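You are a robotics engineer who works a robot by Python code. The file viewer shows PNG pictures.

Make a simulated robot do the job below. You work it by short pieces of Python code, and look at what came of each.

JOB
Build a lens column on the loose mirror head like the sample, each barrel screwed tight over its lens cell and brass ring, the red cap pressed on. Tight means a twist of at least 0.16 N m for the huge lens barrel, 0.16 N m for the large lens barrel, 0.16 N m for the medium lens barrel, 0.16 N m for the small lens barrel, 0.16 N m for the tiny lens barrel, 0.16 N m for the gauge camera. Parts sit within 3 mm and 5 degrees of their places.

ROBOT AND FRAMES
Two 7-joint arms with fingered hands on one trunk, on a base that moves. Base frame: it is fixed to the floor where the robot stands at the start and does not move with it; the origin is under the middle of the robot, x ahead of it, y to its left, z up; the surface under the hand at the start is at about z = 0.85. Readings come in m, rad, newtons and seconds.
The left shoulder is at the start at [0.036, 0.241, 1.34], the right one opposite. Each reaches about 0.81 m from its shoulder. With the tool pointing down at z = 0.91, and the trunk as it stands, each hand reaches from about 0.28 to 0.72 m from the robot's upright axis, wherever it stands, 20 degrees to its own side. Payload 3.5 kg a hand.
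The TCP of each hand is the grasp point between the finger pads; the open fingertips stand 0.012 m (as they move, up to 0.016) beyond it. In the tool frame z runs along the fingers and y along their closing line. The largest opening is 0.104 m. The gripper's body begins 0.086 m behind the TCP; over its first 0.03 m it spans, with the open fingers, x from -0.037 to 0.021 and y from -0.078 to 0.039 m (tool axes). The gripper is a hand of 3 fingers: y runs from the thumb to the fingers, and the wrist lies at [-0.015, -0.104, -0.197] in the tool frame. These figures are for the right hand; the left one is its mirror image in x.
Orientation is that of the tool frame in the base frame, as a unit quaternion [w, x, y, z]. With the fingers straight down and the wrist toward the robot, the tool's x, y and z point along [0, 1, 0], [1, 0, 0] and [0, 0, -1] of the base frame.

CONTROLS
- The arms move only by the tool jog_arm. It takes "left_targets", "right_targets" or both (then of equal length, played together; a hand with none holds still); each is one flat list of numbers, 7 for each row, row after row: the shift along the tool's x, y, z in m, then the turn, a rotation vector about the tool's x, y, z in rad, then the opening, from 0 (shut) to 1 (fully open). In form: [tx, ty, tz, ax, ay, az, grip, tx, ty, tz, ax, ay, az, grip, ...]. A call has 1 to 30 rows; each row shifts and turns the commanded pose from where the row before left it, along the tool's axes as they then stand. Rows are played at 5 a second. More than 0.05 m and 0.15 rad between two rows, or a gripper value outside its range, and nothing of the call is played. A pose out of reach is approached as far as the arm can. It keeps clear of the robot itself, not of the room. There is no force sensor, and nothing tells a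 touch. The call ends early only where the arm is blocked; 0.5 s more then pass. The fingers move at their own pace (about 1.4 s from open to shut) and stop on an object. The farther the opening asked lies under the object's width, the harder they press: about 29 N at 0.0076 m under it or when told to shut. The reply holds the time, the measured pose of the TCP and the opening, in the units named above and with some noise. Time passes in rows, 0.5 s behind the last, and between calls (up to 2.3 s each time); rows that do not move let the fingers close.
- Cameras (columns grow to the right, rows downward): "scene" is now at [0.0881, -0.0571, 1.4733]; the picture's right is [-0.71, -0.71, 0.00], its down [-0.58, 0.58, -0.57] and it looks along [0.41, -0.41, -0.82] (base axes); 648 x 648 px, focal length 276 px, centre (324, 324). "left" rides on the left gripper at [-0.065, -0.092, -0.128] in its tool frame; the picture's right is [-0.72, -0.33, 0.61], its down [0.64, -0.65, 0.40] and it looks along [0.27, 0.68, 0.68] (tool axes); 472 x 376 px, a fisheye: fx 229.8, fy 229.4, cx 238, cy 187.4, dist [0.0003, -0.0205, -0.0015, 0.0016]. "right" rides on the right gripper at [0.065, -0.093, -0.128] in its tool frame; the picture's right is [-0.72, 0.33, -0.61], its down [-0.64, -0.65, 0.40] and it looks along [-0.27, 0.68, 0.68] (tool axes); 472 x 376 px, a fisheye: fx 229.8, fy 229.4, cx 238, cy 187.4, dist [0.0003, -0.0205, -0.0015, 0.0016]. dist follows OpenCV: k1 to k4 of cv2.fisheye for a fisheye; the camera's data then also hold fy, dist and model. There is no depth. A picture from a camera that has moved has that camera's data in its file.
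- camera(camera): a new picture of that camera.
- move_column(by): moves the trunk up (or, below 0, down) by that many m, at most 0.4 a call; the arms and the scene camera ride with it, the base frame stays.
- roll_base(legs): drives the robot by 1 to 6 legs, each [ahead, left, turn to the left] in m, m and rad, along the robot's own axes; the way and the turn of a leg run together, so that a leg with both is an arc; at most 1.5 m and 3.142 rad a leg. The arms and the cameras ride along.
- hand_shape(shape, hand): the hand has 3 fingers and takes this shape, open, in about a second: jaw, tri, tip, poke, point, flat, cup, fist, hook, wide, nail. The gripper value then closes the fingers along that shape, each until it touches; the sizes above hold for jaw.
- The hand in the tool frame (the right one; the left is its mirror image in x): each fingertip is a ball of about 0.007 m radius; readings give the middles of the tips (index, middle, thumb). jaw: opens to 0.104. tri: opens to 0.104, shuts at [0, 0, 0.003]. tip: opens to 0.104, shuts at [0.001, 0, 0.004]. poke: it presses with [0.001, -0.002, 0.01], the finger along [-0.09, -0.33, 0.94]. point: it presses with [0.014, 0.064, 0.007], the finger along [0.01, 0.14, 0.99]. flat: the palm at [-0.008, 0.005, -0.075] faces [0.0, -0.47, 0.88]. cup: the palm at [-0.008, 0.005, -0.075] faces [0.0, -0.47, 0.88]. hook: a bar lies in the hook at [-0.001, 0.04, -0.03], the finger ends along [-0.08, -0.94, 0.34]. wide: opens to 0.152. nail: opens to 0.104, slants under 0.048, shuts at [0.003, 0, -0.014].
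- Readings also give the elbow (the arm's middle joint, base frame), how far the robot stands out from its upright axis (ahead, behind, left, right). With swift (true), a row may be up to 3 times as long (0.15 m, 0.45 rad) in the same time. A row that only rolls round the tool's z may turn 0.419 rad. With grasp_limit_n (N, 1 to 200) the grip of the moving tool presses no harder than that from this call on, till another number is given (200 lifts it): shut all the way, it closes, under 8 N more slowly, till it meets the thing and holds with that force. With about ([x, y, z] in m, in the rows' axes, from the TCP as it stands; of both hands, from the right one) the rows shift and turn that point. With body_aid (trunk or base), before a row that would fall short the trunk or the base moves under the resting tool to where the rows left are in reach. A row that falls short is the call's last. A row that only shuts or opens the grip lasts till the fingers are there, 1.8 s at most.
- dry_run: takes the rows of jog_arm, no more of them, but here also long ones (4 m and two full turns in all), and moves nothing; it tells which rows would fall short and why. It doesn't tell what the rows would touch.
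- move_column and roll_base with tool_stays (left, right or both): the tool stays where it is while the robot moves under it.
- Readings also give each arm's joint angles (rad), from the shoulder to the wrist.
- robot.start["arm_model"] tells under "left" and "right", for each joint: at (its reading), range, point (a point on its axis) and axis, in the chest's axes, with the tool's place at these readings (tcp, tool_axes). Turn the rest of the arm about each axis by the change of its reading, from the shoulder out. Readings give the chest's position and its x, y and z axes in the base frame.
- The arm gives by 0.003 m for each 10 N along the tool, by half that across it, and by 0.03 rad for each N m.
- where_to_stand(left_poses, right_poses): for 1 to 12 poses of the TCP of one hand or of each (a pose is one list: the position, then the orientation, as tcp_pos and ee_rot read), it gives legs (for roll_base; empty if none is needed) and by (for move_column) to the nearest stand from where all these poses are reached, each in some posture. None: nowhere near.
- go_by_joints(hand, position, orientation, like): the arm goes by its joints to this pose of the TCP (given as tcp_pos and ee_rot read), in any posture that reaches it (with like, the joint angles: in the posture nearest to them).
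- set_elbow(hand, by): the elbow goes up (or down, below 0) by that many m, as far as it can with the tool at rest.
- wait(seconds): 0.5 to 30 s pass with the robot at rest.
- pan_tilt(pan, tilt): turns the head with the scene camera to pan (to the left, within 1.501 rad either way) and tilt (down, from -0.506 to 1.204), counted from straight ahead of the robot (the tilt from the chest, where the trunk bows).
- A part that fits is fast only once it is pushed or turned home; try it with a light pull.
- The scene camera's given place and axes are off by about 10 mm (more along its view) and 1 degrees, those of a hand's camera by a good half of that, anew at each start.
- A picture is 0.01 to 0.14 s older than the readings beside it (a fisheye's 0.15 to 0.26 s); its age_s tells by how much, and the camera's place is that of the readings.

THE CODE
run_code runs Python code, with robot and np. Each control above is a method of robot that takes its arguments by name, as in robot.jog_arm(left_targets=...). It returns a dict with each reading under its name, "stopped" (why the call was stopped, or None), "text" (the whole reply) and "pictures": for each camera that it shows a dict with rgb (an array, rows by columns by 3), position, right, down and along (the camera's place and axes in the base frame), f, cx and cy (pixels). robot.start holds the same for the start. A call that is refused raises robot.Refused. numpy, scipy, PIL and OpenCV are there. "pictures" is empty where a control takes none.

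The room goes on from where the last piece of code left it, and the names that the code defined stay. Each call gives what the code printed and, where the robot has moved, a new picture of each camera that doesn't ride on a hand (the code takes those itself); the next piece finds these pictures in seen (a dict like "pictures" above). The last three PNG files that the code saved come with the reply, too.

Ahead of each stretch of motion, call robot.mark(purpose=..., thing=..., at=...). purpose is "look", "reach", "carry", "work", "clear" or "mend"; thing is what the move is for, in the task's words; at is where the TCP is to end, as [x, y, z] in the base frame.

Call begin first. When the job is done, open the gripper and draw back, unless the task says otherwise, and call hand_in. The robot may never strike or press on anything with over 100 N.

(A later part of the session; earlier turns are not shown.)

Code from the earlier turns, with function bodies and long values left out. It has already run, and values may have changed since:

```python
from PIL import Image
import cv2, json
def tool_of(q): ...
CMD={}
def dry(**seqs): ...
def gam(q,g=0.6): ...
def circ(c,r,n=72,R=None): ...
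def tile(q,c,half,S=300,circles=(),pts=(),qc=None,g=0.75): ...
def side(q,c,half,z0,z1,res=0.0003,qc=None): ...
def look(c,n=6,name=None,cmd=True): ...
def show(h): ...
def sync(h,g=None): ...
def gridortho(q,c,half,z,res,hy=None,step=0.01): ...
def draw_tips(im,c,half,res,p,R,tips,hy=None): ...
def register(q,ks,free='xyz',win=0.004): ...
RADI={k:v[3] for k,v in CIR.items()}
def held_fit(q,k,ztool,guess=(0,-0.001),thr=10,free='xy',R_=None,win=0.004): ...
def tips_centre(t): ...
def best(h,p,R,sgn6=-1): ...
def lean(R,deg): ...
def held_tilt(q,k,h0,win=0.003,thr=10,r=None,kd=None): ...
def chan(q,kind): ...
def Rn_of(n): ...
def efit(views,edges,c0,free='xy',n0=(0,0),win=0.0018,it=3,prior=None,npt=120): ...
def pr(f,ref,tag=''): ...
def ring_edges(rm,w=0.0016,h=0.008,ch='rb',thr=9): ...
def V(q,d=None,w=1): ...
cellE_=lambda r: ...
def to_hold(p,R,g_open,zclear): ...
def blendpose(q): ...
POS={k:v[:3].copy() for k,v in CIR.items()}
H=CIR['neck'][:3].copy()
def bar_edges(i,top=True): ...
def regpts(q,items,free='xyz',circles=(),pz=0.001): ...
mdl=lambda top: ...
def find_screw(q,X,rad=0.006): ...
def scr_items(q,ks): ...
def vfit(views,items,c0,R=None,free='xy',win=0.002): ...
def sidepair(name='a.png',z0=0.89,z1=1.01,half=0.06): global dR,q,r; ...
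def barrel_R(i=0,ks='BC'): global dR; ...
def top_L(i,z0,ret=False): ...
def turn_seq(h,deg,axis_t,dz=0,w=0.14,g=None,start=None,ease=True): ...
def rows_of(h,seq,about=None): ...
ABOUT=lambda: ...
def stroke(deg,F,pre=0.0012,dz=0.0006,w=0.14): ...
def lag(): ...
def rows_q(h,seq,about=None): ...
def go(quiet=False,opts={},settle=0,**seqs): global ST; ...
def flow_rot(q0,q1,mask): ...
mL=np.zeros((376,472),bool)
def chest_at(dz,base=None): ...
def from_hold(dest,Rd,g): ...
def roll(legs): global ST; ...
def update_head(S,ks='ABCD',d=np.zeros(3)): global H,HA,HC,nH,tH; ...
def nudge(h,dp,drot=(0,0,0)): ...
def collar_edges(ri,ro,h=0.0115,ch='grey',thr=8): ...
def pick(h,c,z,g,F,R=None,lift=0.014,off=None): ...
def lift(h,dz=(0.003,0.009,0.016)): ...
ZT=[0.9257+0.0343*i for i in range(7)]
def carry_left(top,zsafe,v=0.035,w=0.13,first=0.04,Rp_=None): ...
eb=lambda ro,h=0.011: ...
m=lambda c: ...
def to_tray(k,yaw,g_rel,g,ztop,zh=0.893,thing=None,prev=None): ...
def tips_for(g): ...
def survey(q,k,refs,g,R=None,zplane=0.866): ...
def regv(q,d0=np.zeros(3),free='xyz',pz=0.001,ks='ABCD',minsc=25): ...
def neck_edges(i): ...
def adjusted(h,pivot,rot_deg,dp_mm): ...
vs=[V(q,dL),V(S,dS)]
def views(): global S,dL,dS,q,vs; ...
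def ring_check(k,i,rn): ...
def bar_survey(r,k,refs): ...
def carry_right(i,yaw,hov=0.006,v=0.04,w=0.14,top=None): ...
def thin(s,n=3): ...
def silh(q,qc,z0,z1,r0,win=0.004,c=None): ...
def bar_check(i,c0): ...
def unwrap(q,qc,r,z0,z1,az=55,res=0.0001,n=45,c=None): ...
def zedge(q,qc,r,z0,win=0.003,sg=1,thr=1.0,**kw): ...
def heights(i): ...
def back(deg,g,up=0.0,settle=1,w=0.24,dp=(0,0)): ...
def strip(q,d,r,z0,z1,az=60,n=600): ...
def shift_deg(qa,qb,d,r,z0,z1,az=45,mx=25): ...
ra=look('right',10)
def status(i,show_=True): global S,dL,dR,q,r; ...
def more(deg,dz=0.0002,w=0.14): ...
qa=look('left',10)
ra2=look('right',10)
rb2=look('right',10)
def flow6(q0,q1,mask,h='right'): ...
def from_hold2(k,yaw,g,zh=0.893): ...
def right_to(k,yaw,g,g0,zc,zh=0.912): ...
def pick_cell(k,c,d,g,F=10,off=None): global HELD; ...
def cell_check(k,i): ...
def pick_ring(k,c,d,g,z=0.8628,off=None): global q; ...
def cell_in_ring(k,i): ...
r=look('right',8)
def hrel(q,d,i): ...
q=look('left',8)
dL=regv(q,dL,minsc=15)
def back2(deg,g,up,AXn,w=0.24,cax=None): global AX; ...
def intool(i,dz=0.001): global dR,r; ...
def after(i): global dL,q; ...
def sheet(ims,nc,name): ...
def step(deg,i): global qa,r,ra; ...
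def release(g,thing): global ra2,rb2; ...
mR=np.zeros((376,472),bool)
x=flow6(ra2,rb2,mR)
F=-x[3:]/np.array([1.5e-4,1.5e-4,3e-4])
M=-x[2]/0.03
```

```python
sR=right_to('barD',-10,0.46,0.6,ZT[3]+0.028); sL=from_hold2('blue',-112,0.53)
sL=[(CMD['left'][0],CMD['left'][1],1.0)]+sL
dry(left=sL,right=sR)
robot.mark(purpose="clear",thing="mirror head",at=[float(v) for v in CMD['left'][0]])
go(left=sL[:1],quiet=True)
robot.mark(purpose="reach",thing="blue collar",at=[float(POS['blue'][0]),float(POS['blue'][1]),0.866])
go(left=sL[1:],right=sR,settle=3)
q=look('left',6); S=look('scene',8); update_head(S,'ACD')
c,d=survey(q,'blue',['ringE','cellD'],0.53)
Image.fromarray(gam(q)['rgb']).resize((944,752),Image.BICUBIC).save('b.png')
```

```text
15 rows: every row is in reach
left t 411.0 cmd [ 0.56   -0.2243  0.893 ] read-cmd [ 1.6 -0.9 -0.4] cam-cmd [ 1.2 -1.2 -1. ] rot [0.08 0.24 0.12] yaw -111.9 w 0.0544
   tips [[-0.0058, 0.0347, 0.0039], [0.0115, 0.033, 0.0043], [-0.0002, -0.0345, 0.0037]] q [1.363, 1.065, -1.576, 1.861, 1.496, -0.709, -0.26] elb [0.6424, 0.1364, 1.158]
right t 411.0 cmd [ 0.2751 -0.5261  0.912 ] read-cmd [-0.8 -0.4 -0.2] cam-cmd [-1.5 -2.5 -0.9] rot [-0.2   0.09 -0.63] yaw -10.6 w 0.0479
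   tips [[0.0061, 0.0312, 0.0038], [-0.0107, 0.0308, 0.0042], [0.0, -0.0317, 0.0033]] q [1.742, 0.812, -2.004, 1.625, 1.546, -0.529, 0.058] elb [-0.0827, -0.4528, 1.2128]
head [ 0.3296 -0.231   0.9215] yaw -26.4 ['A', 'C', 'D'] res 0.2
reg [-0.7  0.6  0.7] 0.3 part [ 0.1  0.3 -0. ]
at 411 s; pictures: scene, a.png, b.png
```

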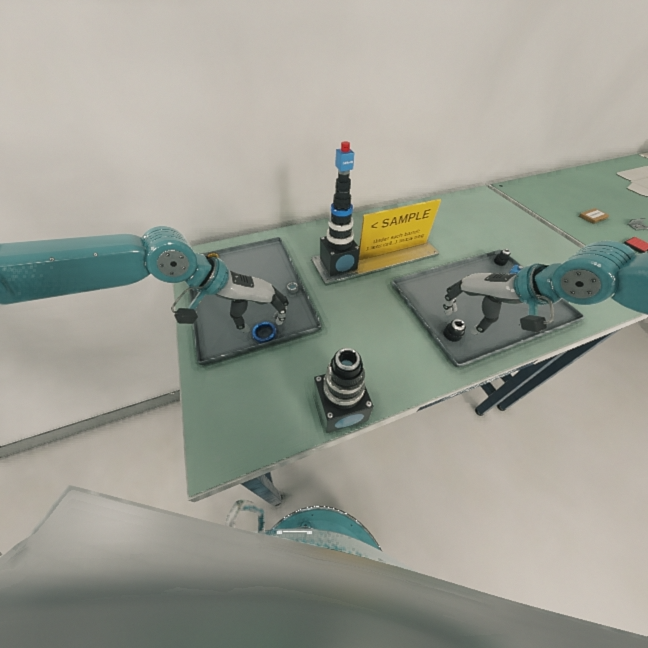

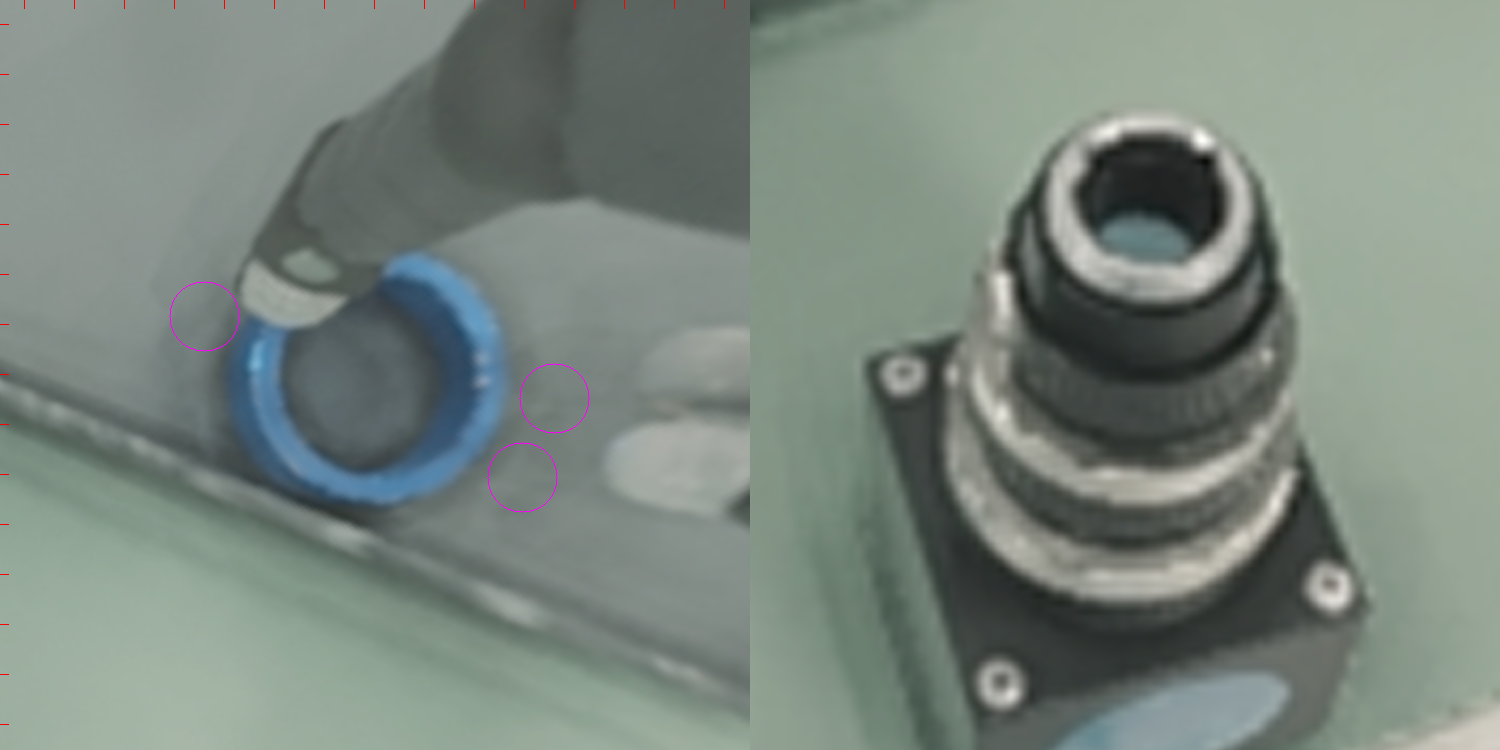

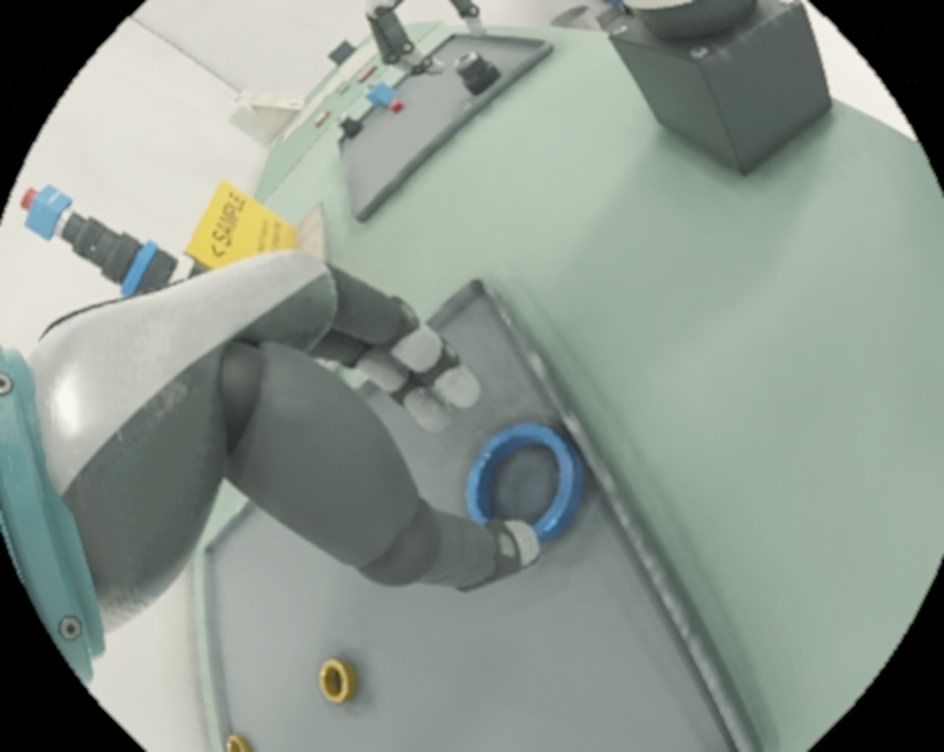

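```python
q0=pick('left',c,0.866+d[2],0.53,8); p,R=tool_of(q0)
def blue_edges(ri=0.020,ro=0.0253,h=0.011): return [(ro,0,95,181,'down','blue',8),(ro,-h,-1,80,'down','blue',8),(ri,0,-1,70,'up','blue',8),(ri,-h,110,181,'up','blue',8)]
f=efit([V(q0)],blue_edges(),p+R@np.array([0.002,-0.001,-0.0005]),'xy',win=0.003); HELD=R.T@(f['c']-p); print('HELD',np.round(HELD*1e3,1),f['n'],f['rms'],tips_centre(q0['tips']))
assert f['n']>40 and np.abs(HELD[:2]-[0.002,-0.001]).max()<0.003
robot.mark(purpose="carry",thing="blue collar",at=[float(H[0]),float(H[1]),1.021])
s=carry_left([H[0]-0.0007,H[1]+0.0004,ZT[3]+0.0115],ZT[3]+0.033,v=0.032,first=0.05)
go(left=s,settle=4); views()
T=np.array([H[0],H[1],ZT[3]]); p,R=tool_of(q)
f=efit(vs,blue_edges(),p+R@HELD-dL,'xyz',win=0.002); pr(f,T,'collar')
f2=efit(vs,blue_edges(),f['c'],'xyzabe',win=0.0015); pr(f2,T,'collar tilt')
for v,nm in zip(vs,'LS'):
    pr(efit([v],blue_edges(),f['c'],'xye',win=0.0015),T,' collar '+nm)
    pr(efit([v],eb(0.029),np.array([H[0],H[1],ZT[2]-.0087]),'xy',win=0.0015),T,' white2 '+nm)
    pr(efit([v],[(0.0131,0,100,181,'up','grey',10)],T,'xy',win=0.0015),T,' neck far inner '+nm)
sheet([tile(v[0],T,0.05,700,circles=[circ(T,0.0131,40),circ(T-[0,0,.0195],0.0231,40)],pts=pt,qc=v[1]) for v,pt in zip(vs,f2['pts'])],2,'a.png')
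```

```text
left t 413.6 cmd [ 0.5594 -0.2234  0.8667] read-cmd [ 0.9  0.5 -0.3] cam-cmd [ 1.2  0.1 -0.4] rot [-0.3  -0.19  0.11] yaw -111.9 w 0.0445
   tips [[-0.0055, 0.0292, 0.0042], [0.0108, 0.0289, 0.0041], [-0.0003, -0.0304, 0.0026]] q [1.319, 1.042, -1.616, 1.822, 1.459, -0.635, -0.272] elb [0.6417, 0.1322, 1.1526]
HELD [ 2.3  0.7 -0.5] 63 0.35 (array([ 0.0021, -0.0002]), np.float64(0.0303))
left t 417.3 cmd [ 0.3288 -0.2282  1.0396] read-cmd [ 1.   2.2 -1. ] cam-cmd [ 0.4  1.4 -1.3] rot [ 0.02  0.12 -0.04] yaw -160.0 w 0.0439
   tips [[-0.0057, 0.0281, 0.0042], [0.0108, 0.0289, 0.0041], [-0.0003, -0.0304, 0.0026]] q [1.628, 0.627, -1.442, 2.087, 1.831, -1.08, -0.429] elb [0.6235, 0.0003, 1.2052]
left reg [-0.76 -1.44  0.89] 0.17 {'A': (24, 62), 'B': (5, 18), 'C': (0, 2), 'D': (24, 52)}
scene reg [-0.03  0.06  0.  ] 0.14 {'A': (24, 47), 'B': (2, 8), 'C': (24, 53), 'D': (24, 69)}
collar [ 0.2  -1.07  5.61] tilt [0. 0.] bias 0.0 dr 0.0 n 159 rms 0.38
collar tilt [ 0.56 -1.07  5.54] tilt [ 2.5 -1.8] bias -0.29 dr 0.0 n 181 rms 0.32
 collar L [ 0.07 -1.25  5.61] tilt [0. 0.] bias -0.33 dr 0.0 n 74 rms 0.39
 white2 L [  0.44  -0.57 -43.  ] tilt [0. 0.] bias 0.0 dr 0.0 n 47 rms 0.16
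 neck far inner L [0.03 0.29 0.  ] tilt [0. 0.] bias 0.0 dr 0.0 n 48 rms 0.25
 collar S [ 0.77 -0.55  5.61] tilt [0. 0.] bias 0.17 dr 0.0 n 100 rms 0.29
 white2 S [ -0.12  -0.33 -43.  ] tilt [0. 0.] bias 0.0 dr 0.0 n 52 rms 0.15
 neck far inner S [-0.27  0.29  0.  ] tilt [0. 0.] bias 0.0 dr 0.0 n 53 rms 0.24
at 417 s; pictures: scene, a.png
```

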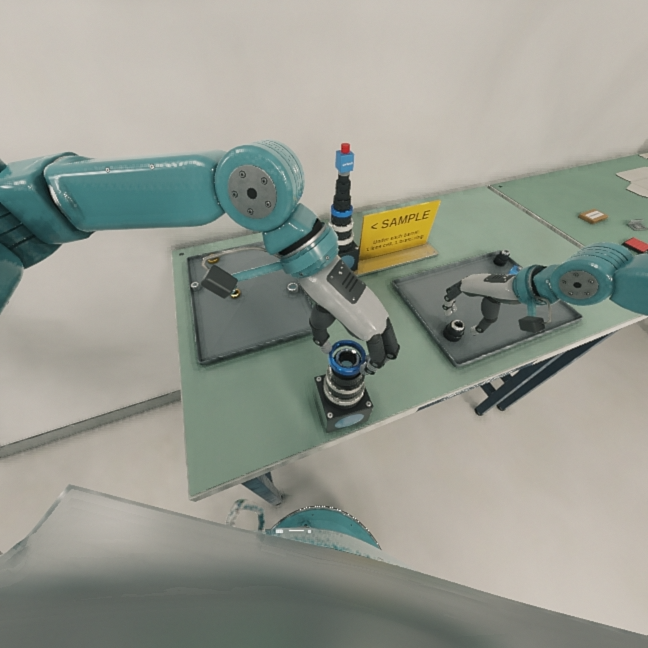

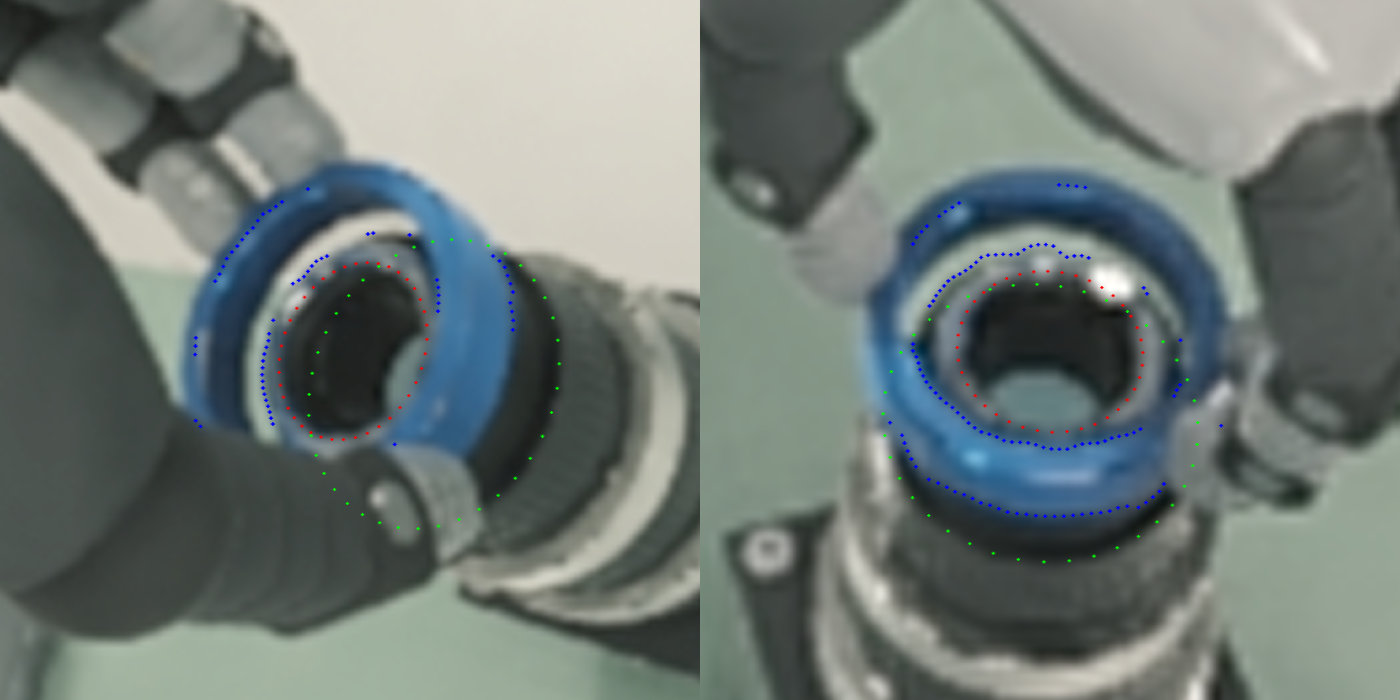

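```python
def blue2(ri=0.020,ro=0.0253,h=0.011): return [(ro,0,95,181,'up','grey',10),(ro,-h,-1,80,'down','grey',8),(ri,0,-1,70,'up','blue',8),(ri,-h,110,181,'down','grey',12)]
g0=p+R@HELD-dL; print(np.round((g0-T)*1e3,1))
f=efit(vs,blue2(),g0,'xyz',win=0.0015); pr(f,T,'collar')
f2=efit(vs,blue2(),f['c'],'xyzabr',win=0.0012); pr(f2,T,'collar tilt')
for v,nm in zip(vs,'LS'): pr(efit([v],blue2(),f['c'],'xyr',win=0.0012),T,' collar '+nm)
sheet([tile(v[0],T,0.04,750,circles=[circ(f['c'],0.020,40),circ(f['c']-[0,0,.011],0.0253,40),circ(f['c'],0.0253,40)],pts=pt,qc=v[1]) for v,pt in zip(vs,f2['pts'])],2,'a.png')
```

```text
[ 0.1  1.8 10.6]
collar [0.3  0.7  9.11] tilt [0. 0.] bias 0.0 dr 0.0 n 201 rms 0.34
collar tilt [-0.28  1.51 10.4 ] tilt [-2.6  4.6] bias 0.0 dr -0.64 n 256 rms 0.31
 collar L [-0.83 -0.33  9.11] tilt [0. 0.] bias 0.0 dr 0.62 n 73 rms 0.23
 collar S [0.3  0.51 9.11] tilt [0. 0.] bias 0.0 dr 0.13 n 175 rms 0.36
at 417 s; pictures: a.png
```

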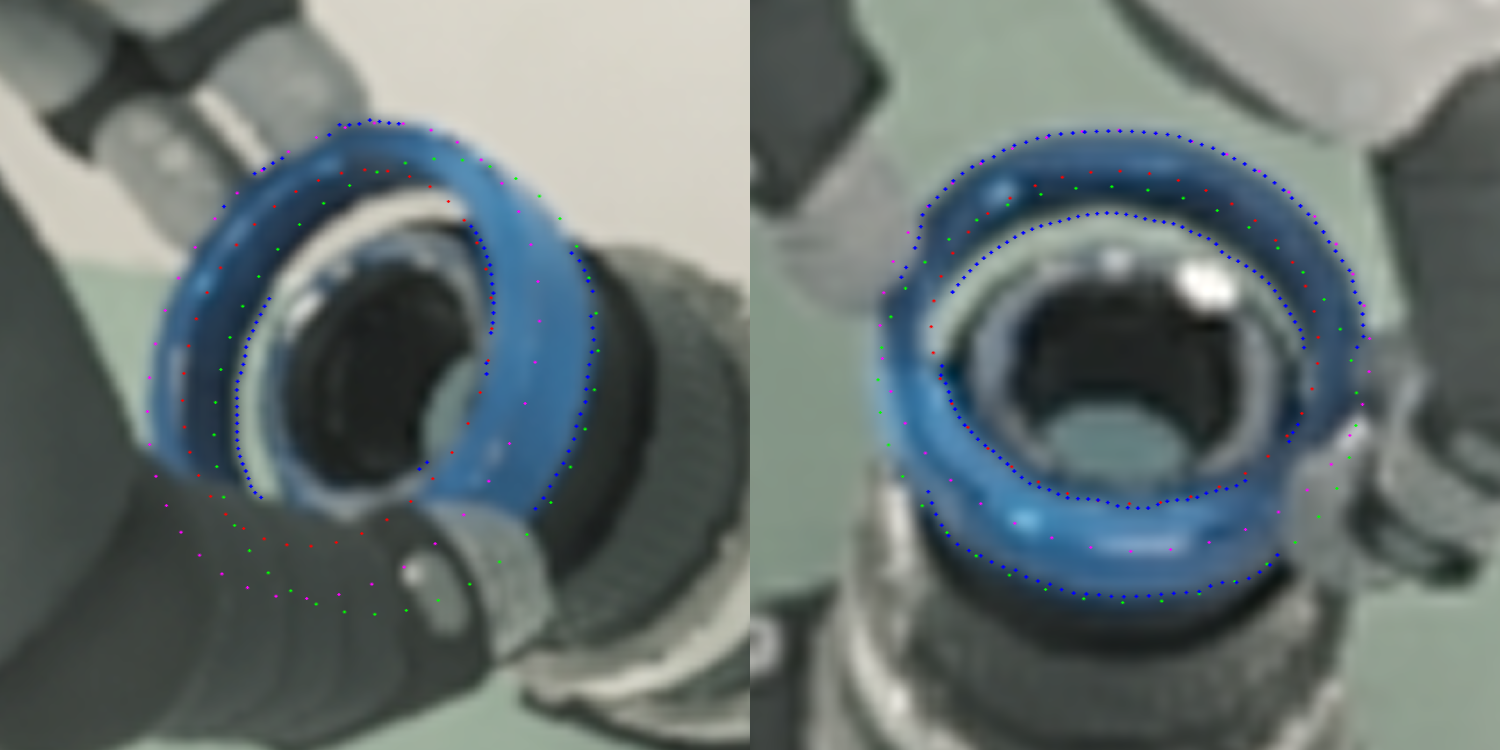

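```python
p,R,g=CMD['left']; p1=p+np.array([-0.0002,-0.0002,0])
go(left=[(p1-[0,0,z],R,0.0) for z in (0.001,0.0023)],settle=3); views(); p,R=tool_of(q)
g0=p+R@HELD-dL; print(np.round((g0-T)*1e3,1))
f=efit(vs,blue2(),g0-[0,0,.001],'xyz',win=0.0015); pr(f,T,'collar')
f2=efit(vs,blue2(),f['c'],'xyzabr',win=0.0012); pr(f2,T,'collar tilt'); print('foot',np.round((f2['c']-0.011*np.r_[f2['nrm'],1]-T)*1e3,2))
sheet([tile(v[0],T,0.04,750,circles=[circ(T-[0,0,.005],0.0192,40)],qc=v[1]) for v in vs],2,'a.png')
```

```text
left t 418.4 cmd [ 0.3285 -0.2284  1.0373] read-cmd [ 1.6  1.5 -0.9] cam-cmd [ 1.1  1.3 -1.3] rot [ 0.05  0.12 -0.06] yaw -160.1 w 0.0439
   tips [[-0.0057, 0.0281, 0.0042], [0.0108, 0.0289, 0.0041], [-0.0003, -0.0304, 0.0026]] q [1.625, 0.623, -1.445, 2.086, 1.826, -1.077, -0.429] elb [0.6177, 0.0002, 1.2085]
left reg [-0.51 -0.91  0.8 ] 0.15 {'A': (24, 56), 'B': (7, 16), 'C': (2, 4), 'D': (24, 54)}
scene reg [-0.01  0.04  0.  ] 0.14 {'A': (24, 48), 'B': (0, 6), 'C': (24, 52), 'D': (24, 70)}
[-0.4  1.1  8.4]
collar [-0.15 -0.1   6.79] tilt [0. 0.] bias 0.0 dr 0.0 n 209 rms 0.28
collar tilt [-0.73  0.77  8.01] tilt [-2.1  5.2] bias 0.0 dr -0.71 n 271 rms 0.31
foot [-0.33 -0.24 -2.99]
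at 418 s; pictures: scene, a.png
```

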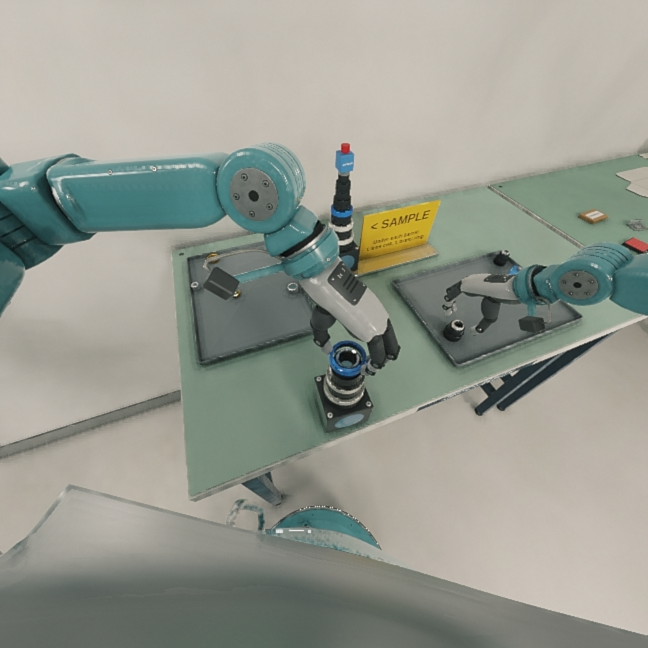

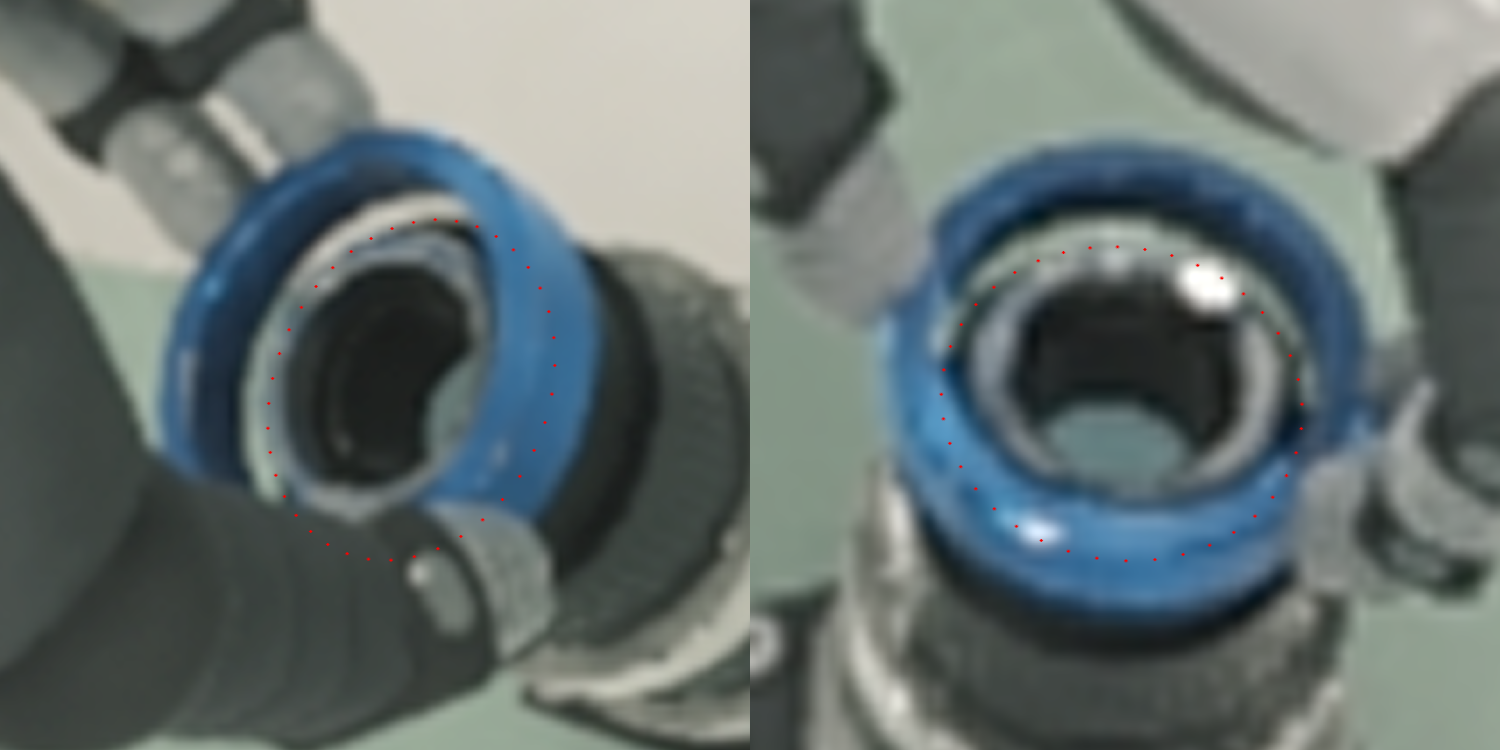

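```python
ed=[(0.0253,-0.011,-1,80,'down','blue',6),(0.020,0,-1,70,'up','blue',6),(0.0253,0,95,181,'down','blue',6)]
ims=[]
for nm,qq in (('floor',q0),('now',q)):
    p_,R_=tool_of(qq); c0=p_+R_@HELD
    ims.append(tile(qq,p_,0.04,750,circles=[circ(c0,0.020,40),circ(c0-[0,0,.011],0.0253,40),circ(c0,0.0253,40),circ(c0-[0,0,.011],0.020,40)]))
sheet(ims,2,'a.png')
```

```text
at 418 s; pictures: a.png
```

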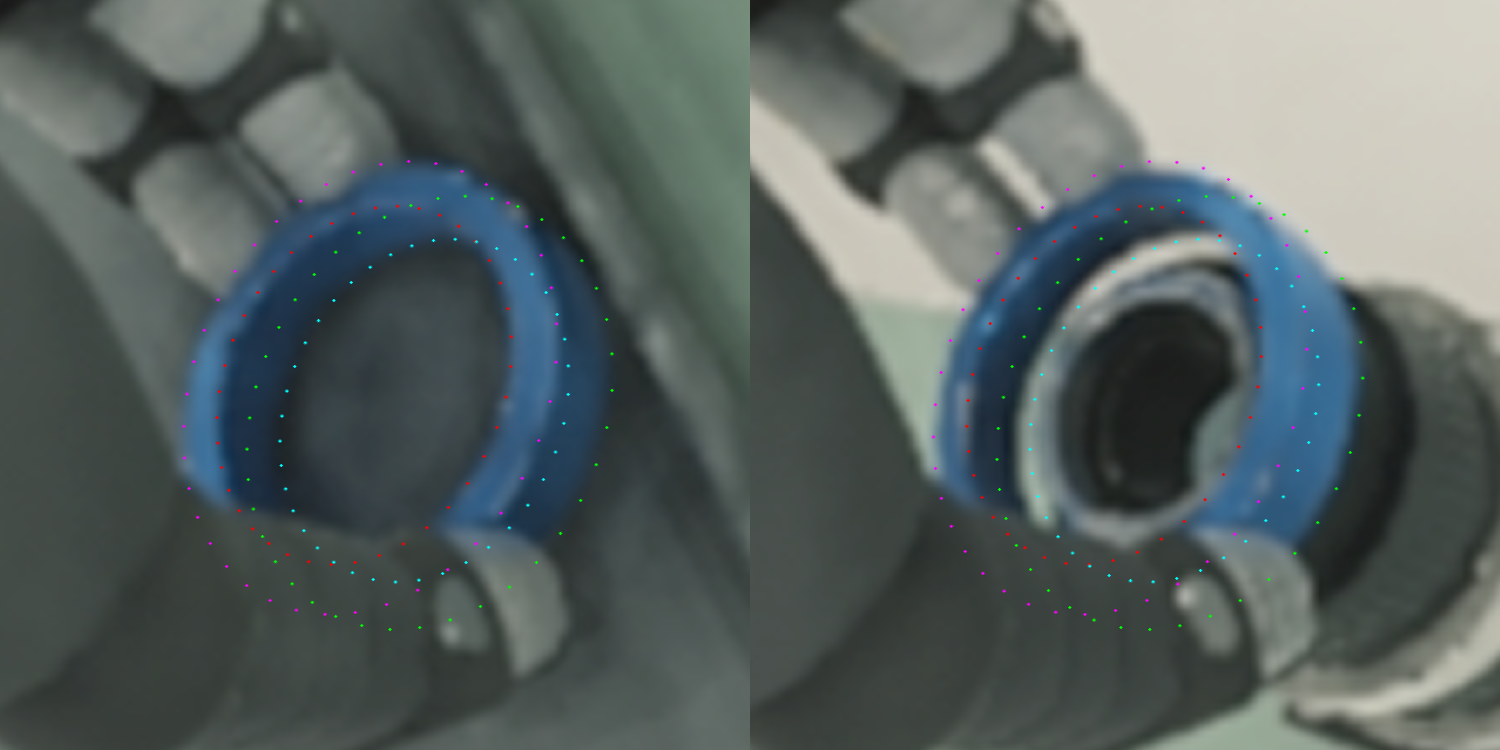

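```python
p,R,g=CMD['left']; p1=p+np.array([0.0002,0.0002,0])
go(left=[(p1-[0,0,z],R,0.0) for z in (0.0012,0.003,0.0055,0.009,0.013,0.016)],settle=2); views(); p,R=tool_of(q)
g0=p+R@HELD-dL; print(np.round((g0-T)*1e3,1))
f=efit(vs,blue2()[:3],g0,'xyz',win=0.0015); pr(f,T,'collar')
sheet([tile(v[0],T,0.04,750,circles=[circ(T-[0,0,.0087],0.020,40),circ(T-[0,0,.0197],0.0253,40)],qc=v[1]) for v in vs],2,'a.png')
```

```text
left t 420.1 cmd [ 0.3288 -0.2282  1.0213] read-cmd [-0.3  2.  -1.2] cam-cmd [ 1.8  0.5 -2.3] rot [ 0.15  0.   -0.08] yaw -160.1 w 0.0439
   tips [[-0.0057, 0.0281, 0.0042], [0.0108, 0.0289, 0.0041], [-0.0003, -0.0304, 0.0026]] q [1.592, 0.625, -1.466, 2.087, 1.789, -1.058, -0.438] elb [0.6203, -0.0004, 1.1957]
left reg [-0.17 -0.74  0.6 ] 0.16 {'A': (24, 56), 'B': (9, 18), 'C': (0, 6), 'D': (24, 55)}
scene reg [-0.02 -0.02  0.  ] 0.14 {'A': (24, 45), 'B': (3, 14), 'C': (24, 53), 'D': (24, 67)}
[-0.5  1.1 -7.4]
collar [-0.67 -0.04 -8.84] tilt [0. 0.] bias 0.0 dr 0.0 n 177 rms 0.32
at 420 s; pictures: scene, a.png
```

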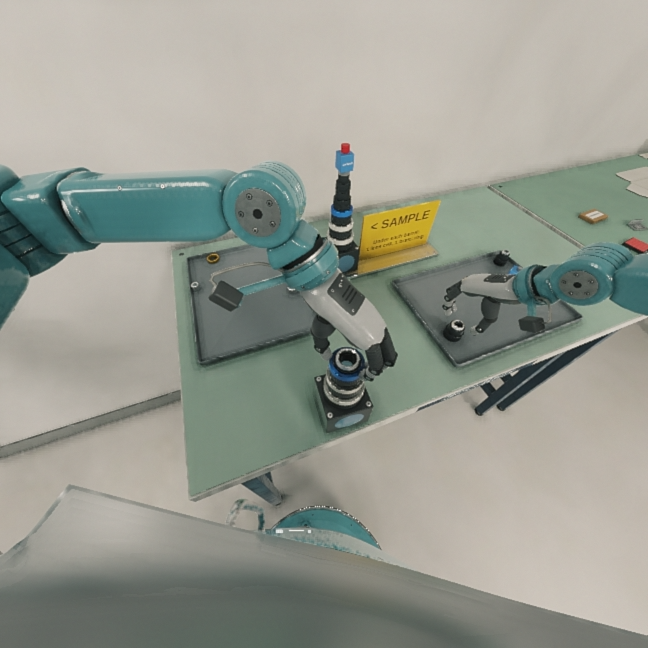

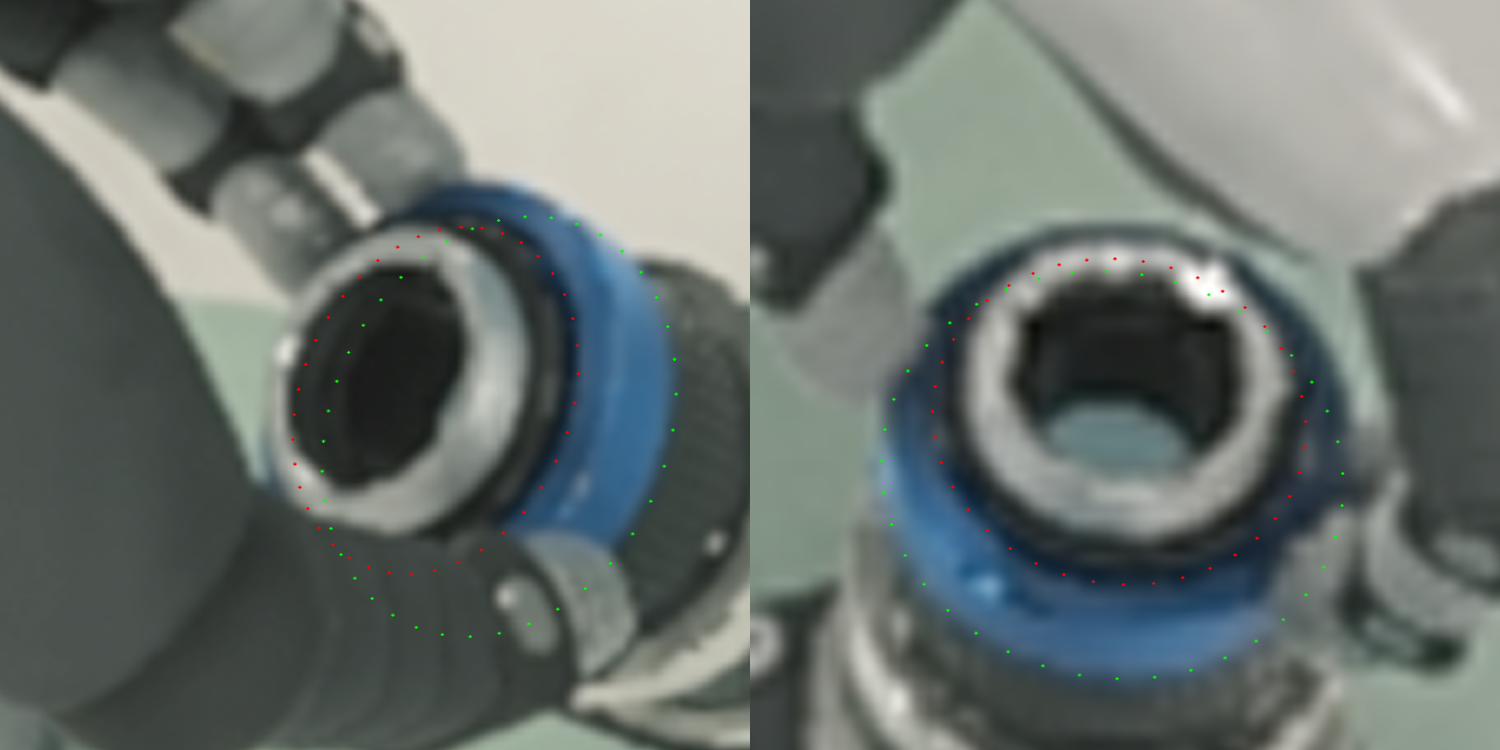

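```python
q=to_tray('cellD',-28,0.6,0.35,ZT[3],thing='small lens cell',prev='blue collar')
c,d=survey(q,'cellD',['ringE','cellE'],0.35)
Image.fromarray(gam(q)['rgb']).resize((944,752),Image.BICUBIC).save('b.png')
```

```text
left t 426.2 cmd [ 0.6241 -0.3592  0.893 ] read-cmd [1.2 0.  0.6] cam-cmd [-0.2 -0.3  0.4] rot [-0.25 -0.18 -0.14] yaw -28.1 w 0.0357
   tips [[-0.0064, 0.0262, 0.0038], [0.0112, 0.0245, 0.004], [0.0006, -0.0263, 0.0036]] q [1.45, 0.496, -1.623, 1.403, 0.724, -1.309, 1.555] elb [0.5968, -0.0313, 1.1506]
reg [ 0.4  1.7 -0.1] 0.33 part [ 0.1 -0.1 -0. ]
at 426 s; pictures: scene, a.png, b.png
```

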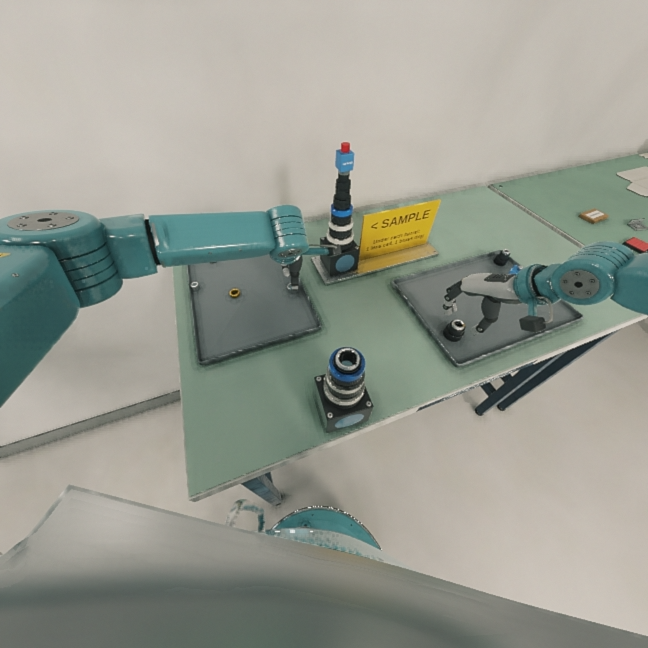

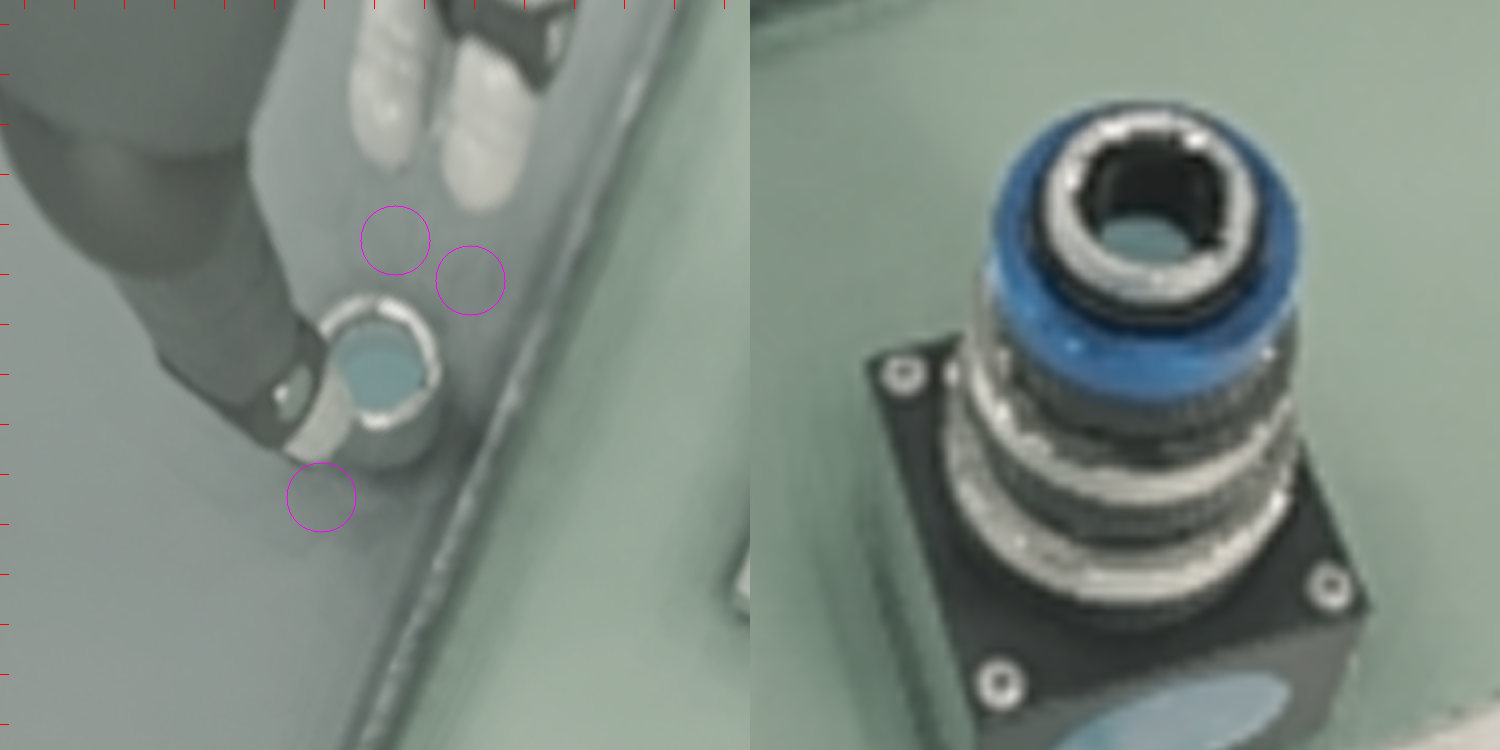

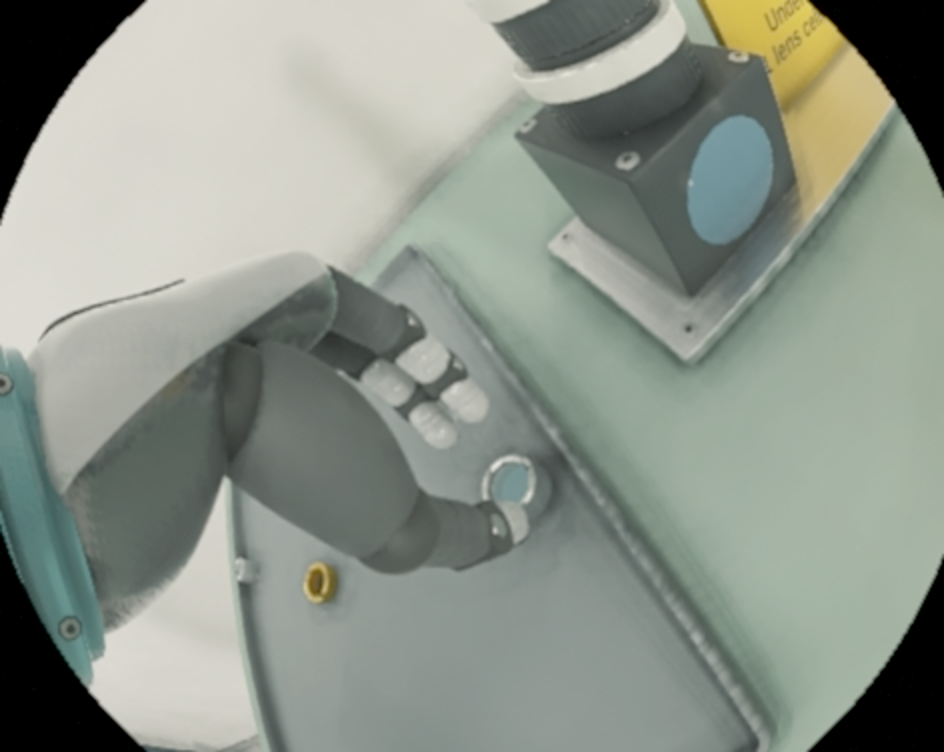

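```python
q0,f=pick_cell('cellD',c,d,0.35)
assert f['n']>30 and np.abs(HELD[:2]-[0.002,0]).max()<0.003
robot.mark(purpose="carry",thing="small lens cell",at=[float(H[0]),float(H[1]),1.039])
s=carry_left([H[0]-0.0005,H[1]-0.0003,ZT[3]+0.0172],ZT[3]+0.036,first=0.05)
go(left=s,settle=5); views(); fc,fn=cell_check('cellD',3)
T=np.array([H[0],H[1],ZT[3]])
for v,nm in zip(vs,'LS'):
    pr(efit([v],neck_edges(3)[1:],T,'xy',win=0.0015),T,'neck foot '+nm)
    pr(efit([v],cellE_(RADI['cellD']),fc['c'],'xy',win=0.0015),T,'cell top '+nm)
```

```text
left t 429.0 cmd [ 0.6245 -0.3575  0.8692] read-cmd [ 0.2  0.3 -0.5] cam-cmd [-0.5 -0.7  0.4] rot [-0.35 -0.21 -0.09] yaw -28.1 w 0.019
   tips [[-0.0051, 0.016, 0.0035], [0.0106, 0.0144, 0.0033], [-0.0001, -0.0178, 0.0032]] q [1.405, 0.483, -1.632, 1.368, 0.686, -1.269, 1.571] elb [0.593, -0.0295, 1.1356]
HELD [ 0.9  1.3 -0.4] 66 0.19 (array([ 0.0012, -0.0003]), np.float64(0.0175))
left t 434.5 cmd [ 0.33   -0.23    1.0454] read-cmd [2.  0.6 1.1] cam-cmd [0.3 0.5 0.5] rot [-0.14  0.1   0.06] yaw -159.9 w 0.0182
   tips [[-0.0051, 0.016, 0.0035], [0.0111, 0.0133, 0.004], [-0.0001, -0.0178, 0.0032]] q [1.639, 0.62, -1.422, 2.073, 1.847, -1.096, -0.431] elb [0.6199, -0.0019, 1.2094]
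left reg [-0.89  1.16 -0.1 ] 0.15 {'A': (24, 55), 'B': (9, 12), 'C': (0, 3), 'D': (24, 49)}
scene reg [-0.05  0.    0.  ] 0.12 {'A': (24, 44), 'B': (5, 11), 'C': (24, 46), 'D': (24, 66)}
neck [-0.12 -0.09  0.81] tilt [0. 0.] bias 0.0 dr 0.0 n 98 rms 0.27
cell top [ 1.16 -0.48 18.12] tilt [0. 0.] bias 0.0 dr 0.0 n 136 rms 0.34
cell tilt [ 1.09 -0.21 18.53] tilt [-4.9  2.9] bias 0.0 dr 0.0 n 142 rms 0.32
  -> foot [ 2.24 -0.9   5.03]
cell foot [ 0.23 -0.69 18.12] tilt [0. 0.] bias 0.0 dr 0.0 n 43 rms 0.26
in tool [ 0.2  0.2 -1.2]
neck foot L [-0.27 -0.75  0.  ] tilt [0. 0.] bias 0.0 dr 0.0 n 36 rms 0.11
cell top L [ 1.08 -0.36 18.12] tilt [0. 0.] bias 0.0 dr 0.0 n 57 rms 0.31
neck foot S [ 0.32 -0.18  0.  ] tilt [0. 0.] bias 0.0 dr 0.0 n 40 rms 0.09
cell top S [ 1.18 -0.73 18.12] tilt [0. 0.] bias 0.0 dr 0.0 n 80 rms 0.36
at 435 s; pictures: scene, b.png, a.png
```

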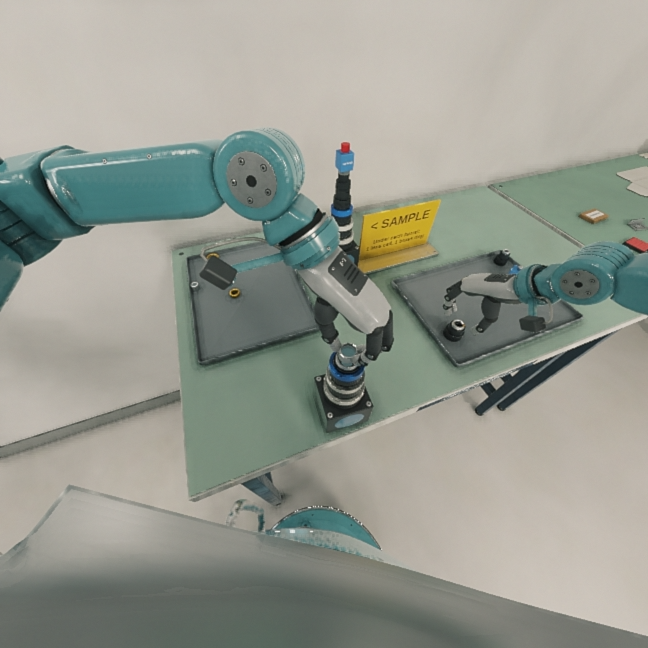

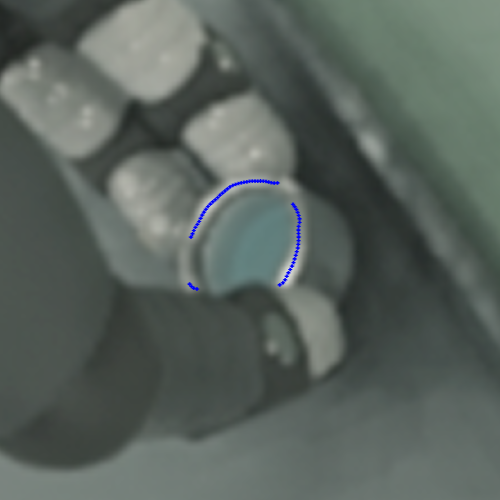

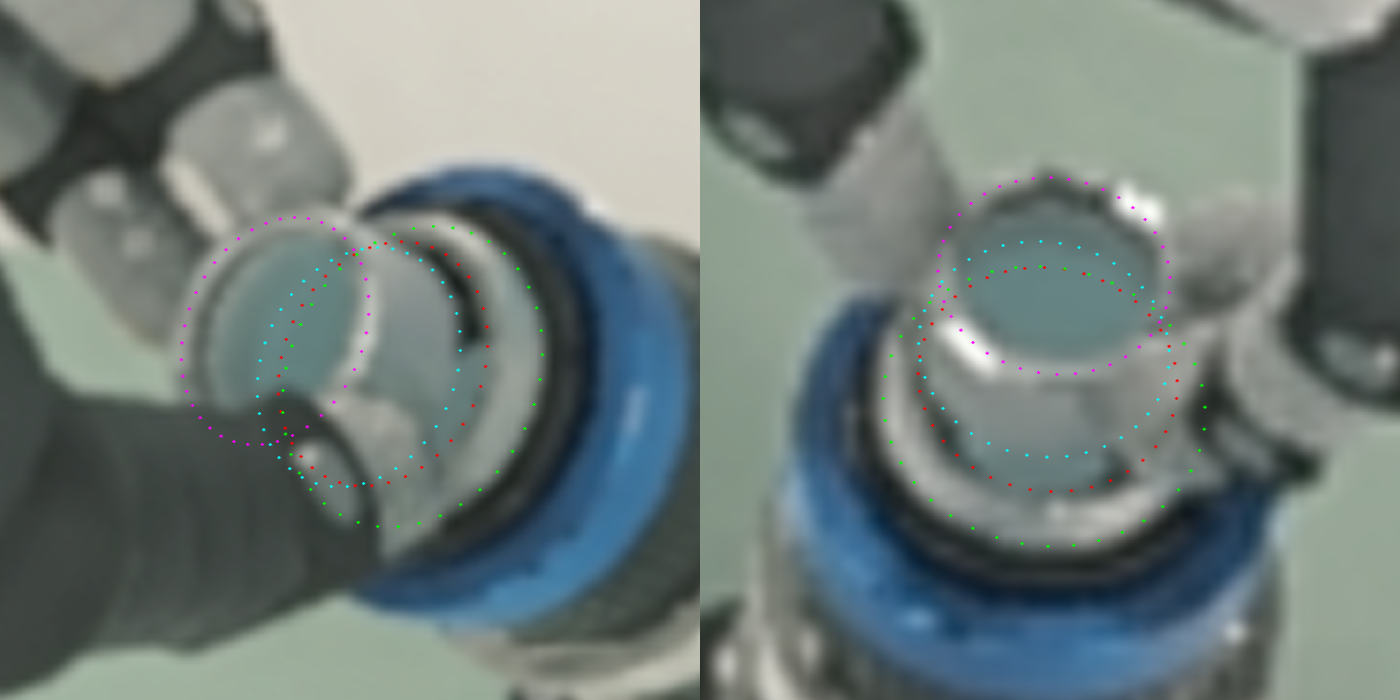

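```python
p,R,g=CMD['left']; p1=p+np.array([-0.0008,0.0002,0])
go(left=[(p1-[0,0,z],R,0.0) for z in (0.0015,0.0028)],settle=3); views(); fc,fn=cell_check('cellD',3)
```

```text
left t 435.6 cmd [ 0.3292 -0.2298  1.0426] read-cmd [1.5 0.  0.1] cam-cmd [ 0.  -0.2  0.4] rot [-0.12  0.14 -0.06] yaw -160.1 w 0.0182
   tips [[-0.0051, 0.016, 0.0035], [0.0111, 0.0133, 0.004], [-0.0001, -0.0178, 0.0032]] q [1.63, 0.62, -1.428, 2.079, 1.836, -1.091, -0.428] elb [0.6216, -0.0019, 1.2041]
left reg [-0.91  0.95  0.54] 0.19 {'A': (24, 51), 'B': (9, 14), 'C': (0, 3), 'D': (24, 54)}
scene reg [-0.05  0.02  0.  ] 0.12 {'A': (24, 45), 'B': (6, 12), 'C': (24, 46), 'D': (24, 65)}
neck [-0.38  0.35  1.27] tilt [0. 0.] bias 0.0 dr 0.0 n 72 rms 0.25
cell top [-0.46 -0.32 13.88] tilt [0. 0.] bias 0.0 dr 0.0 n 119 rms 0.28
cell tilt [-0.42 -0.29 14.16] tilt [-4.4  3.1] bias 0.0 dr 0.0 n 131 rms 0.2
  -> foot [ 0.61 -1.01  0.66]
cell foot [ 0.4  -1.09 13.88] tilt [0. 0.] bias 0.0 dr 0.0 n 46 rms 0.32
in tool [ 0.2  1.1 -0.4]
at 436 s; pictures: scene, a.png
```

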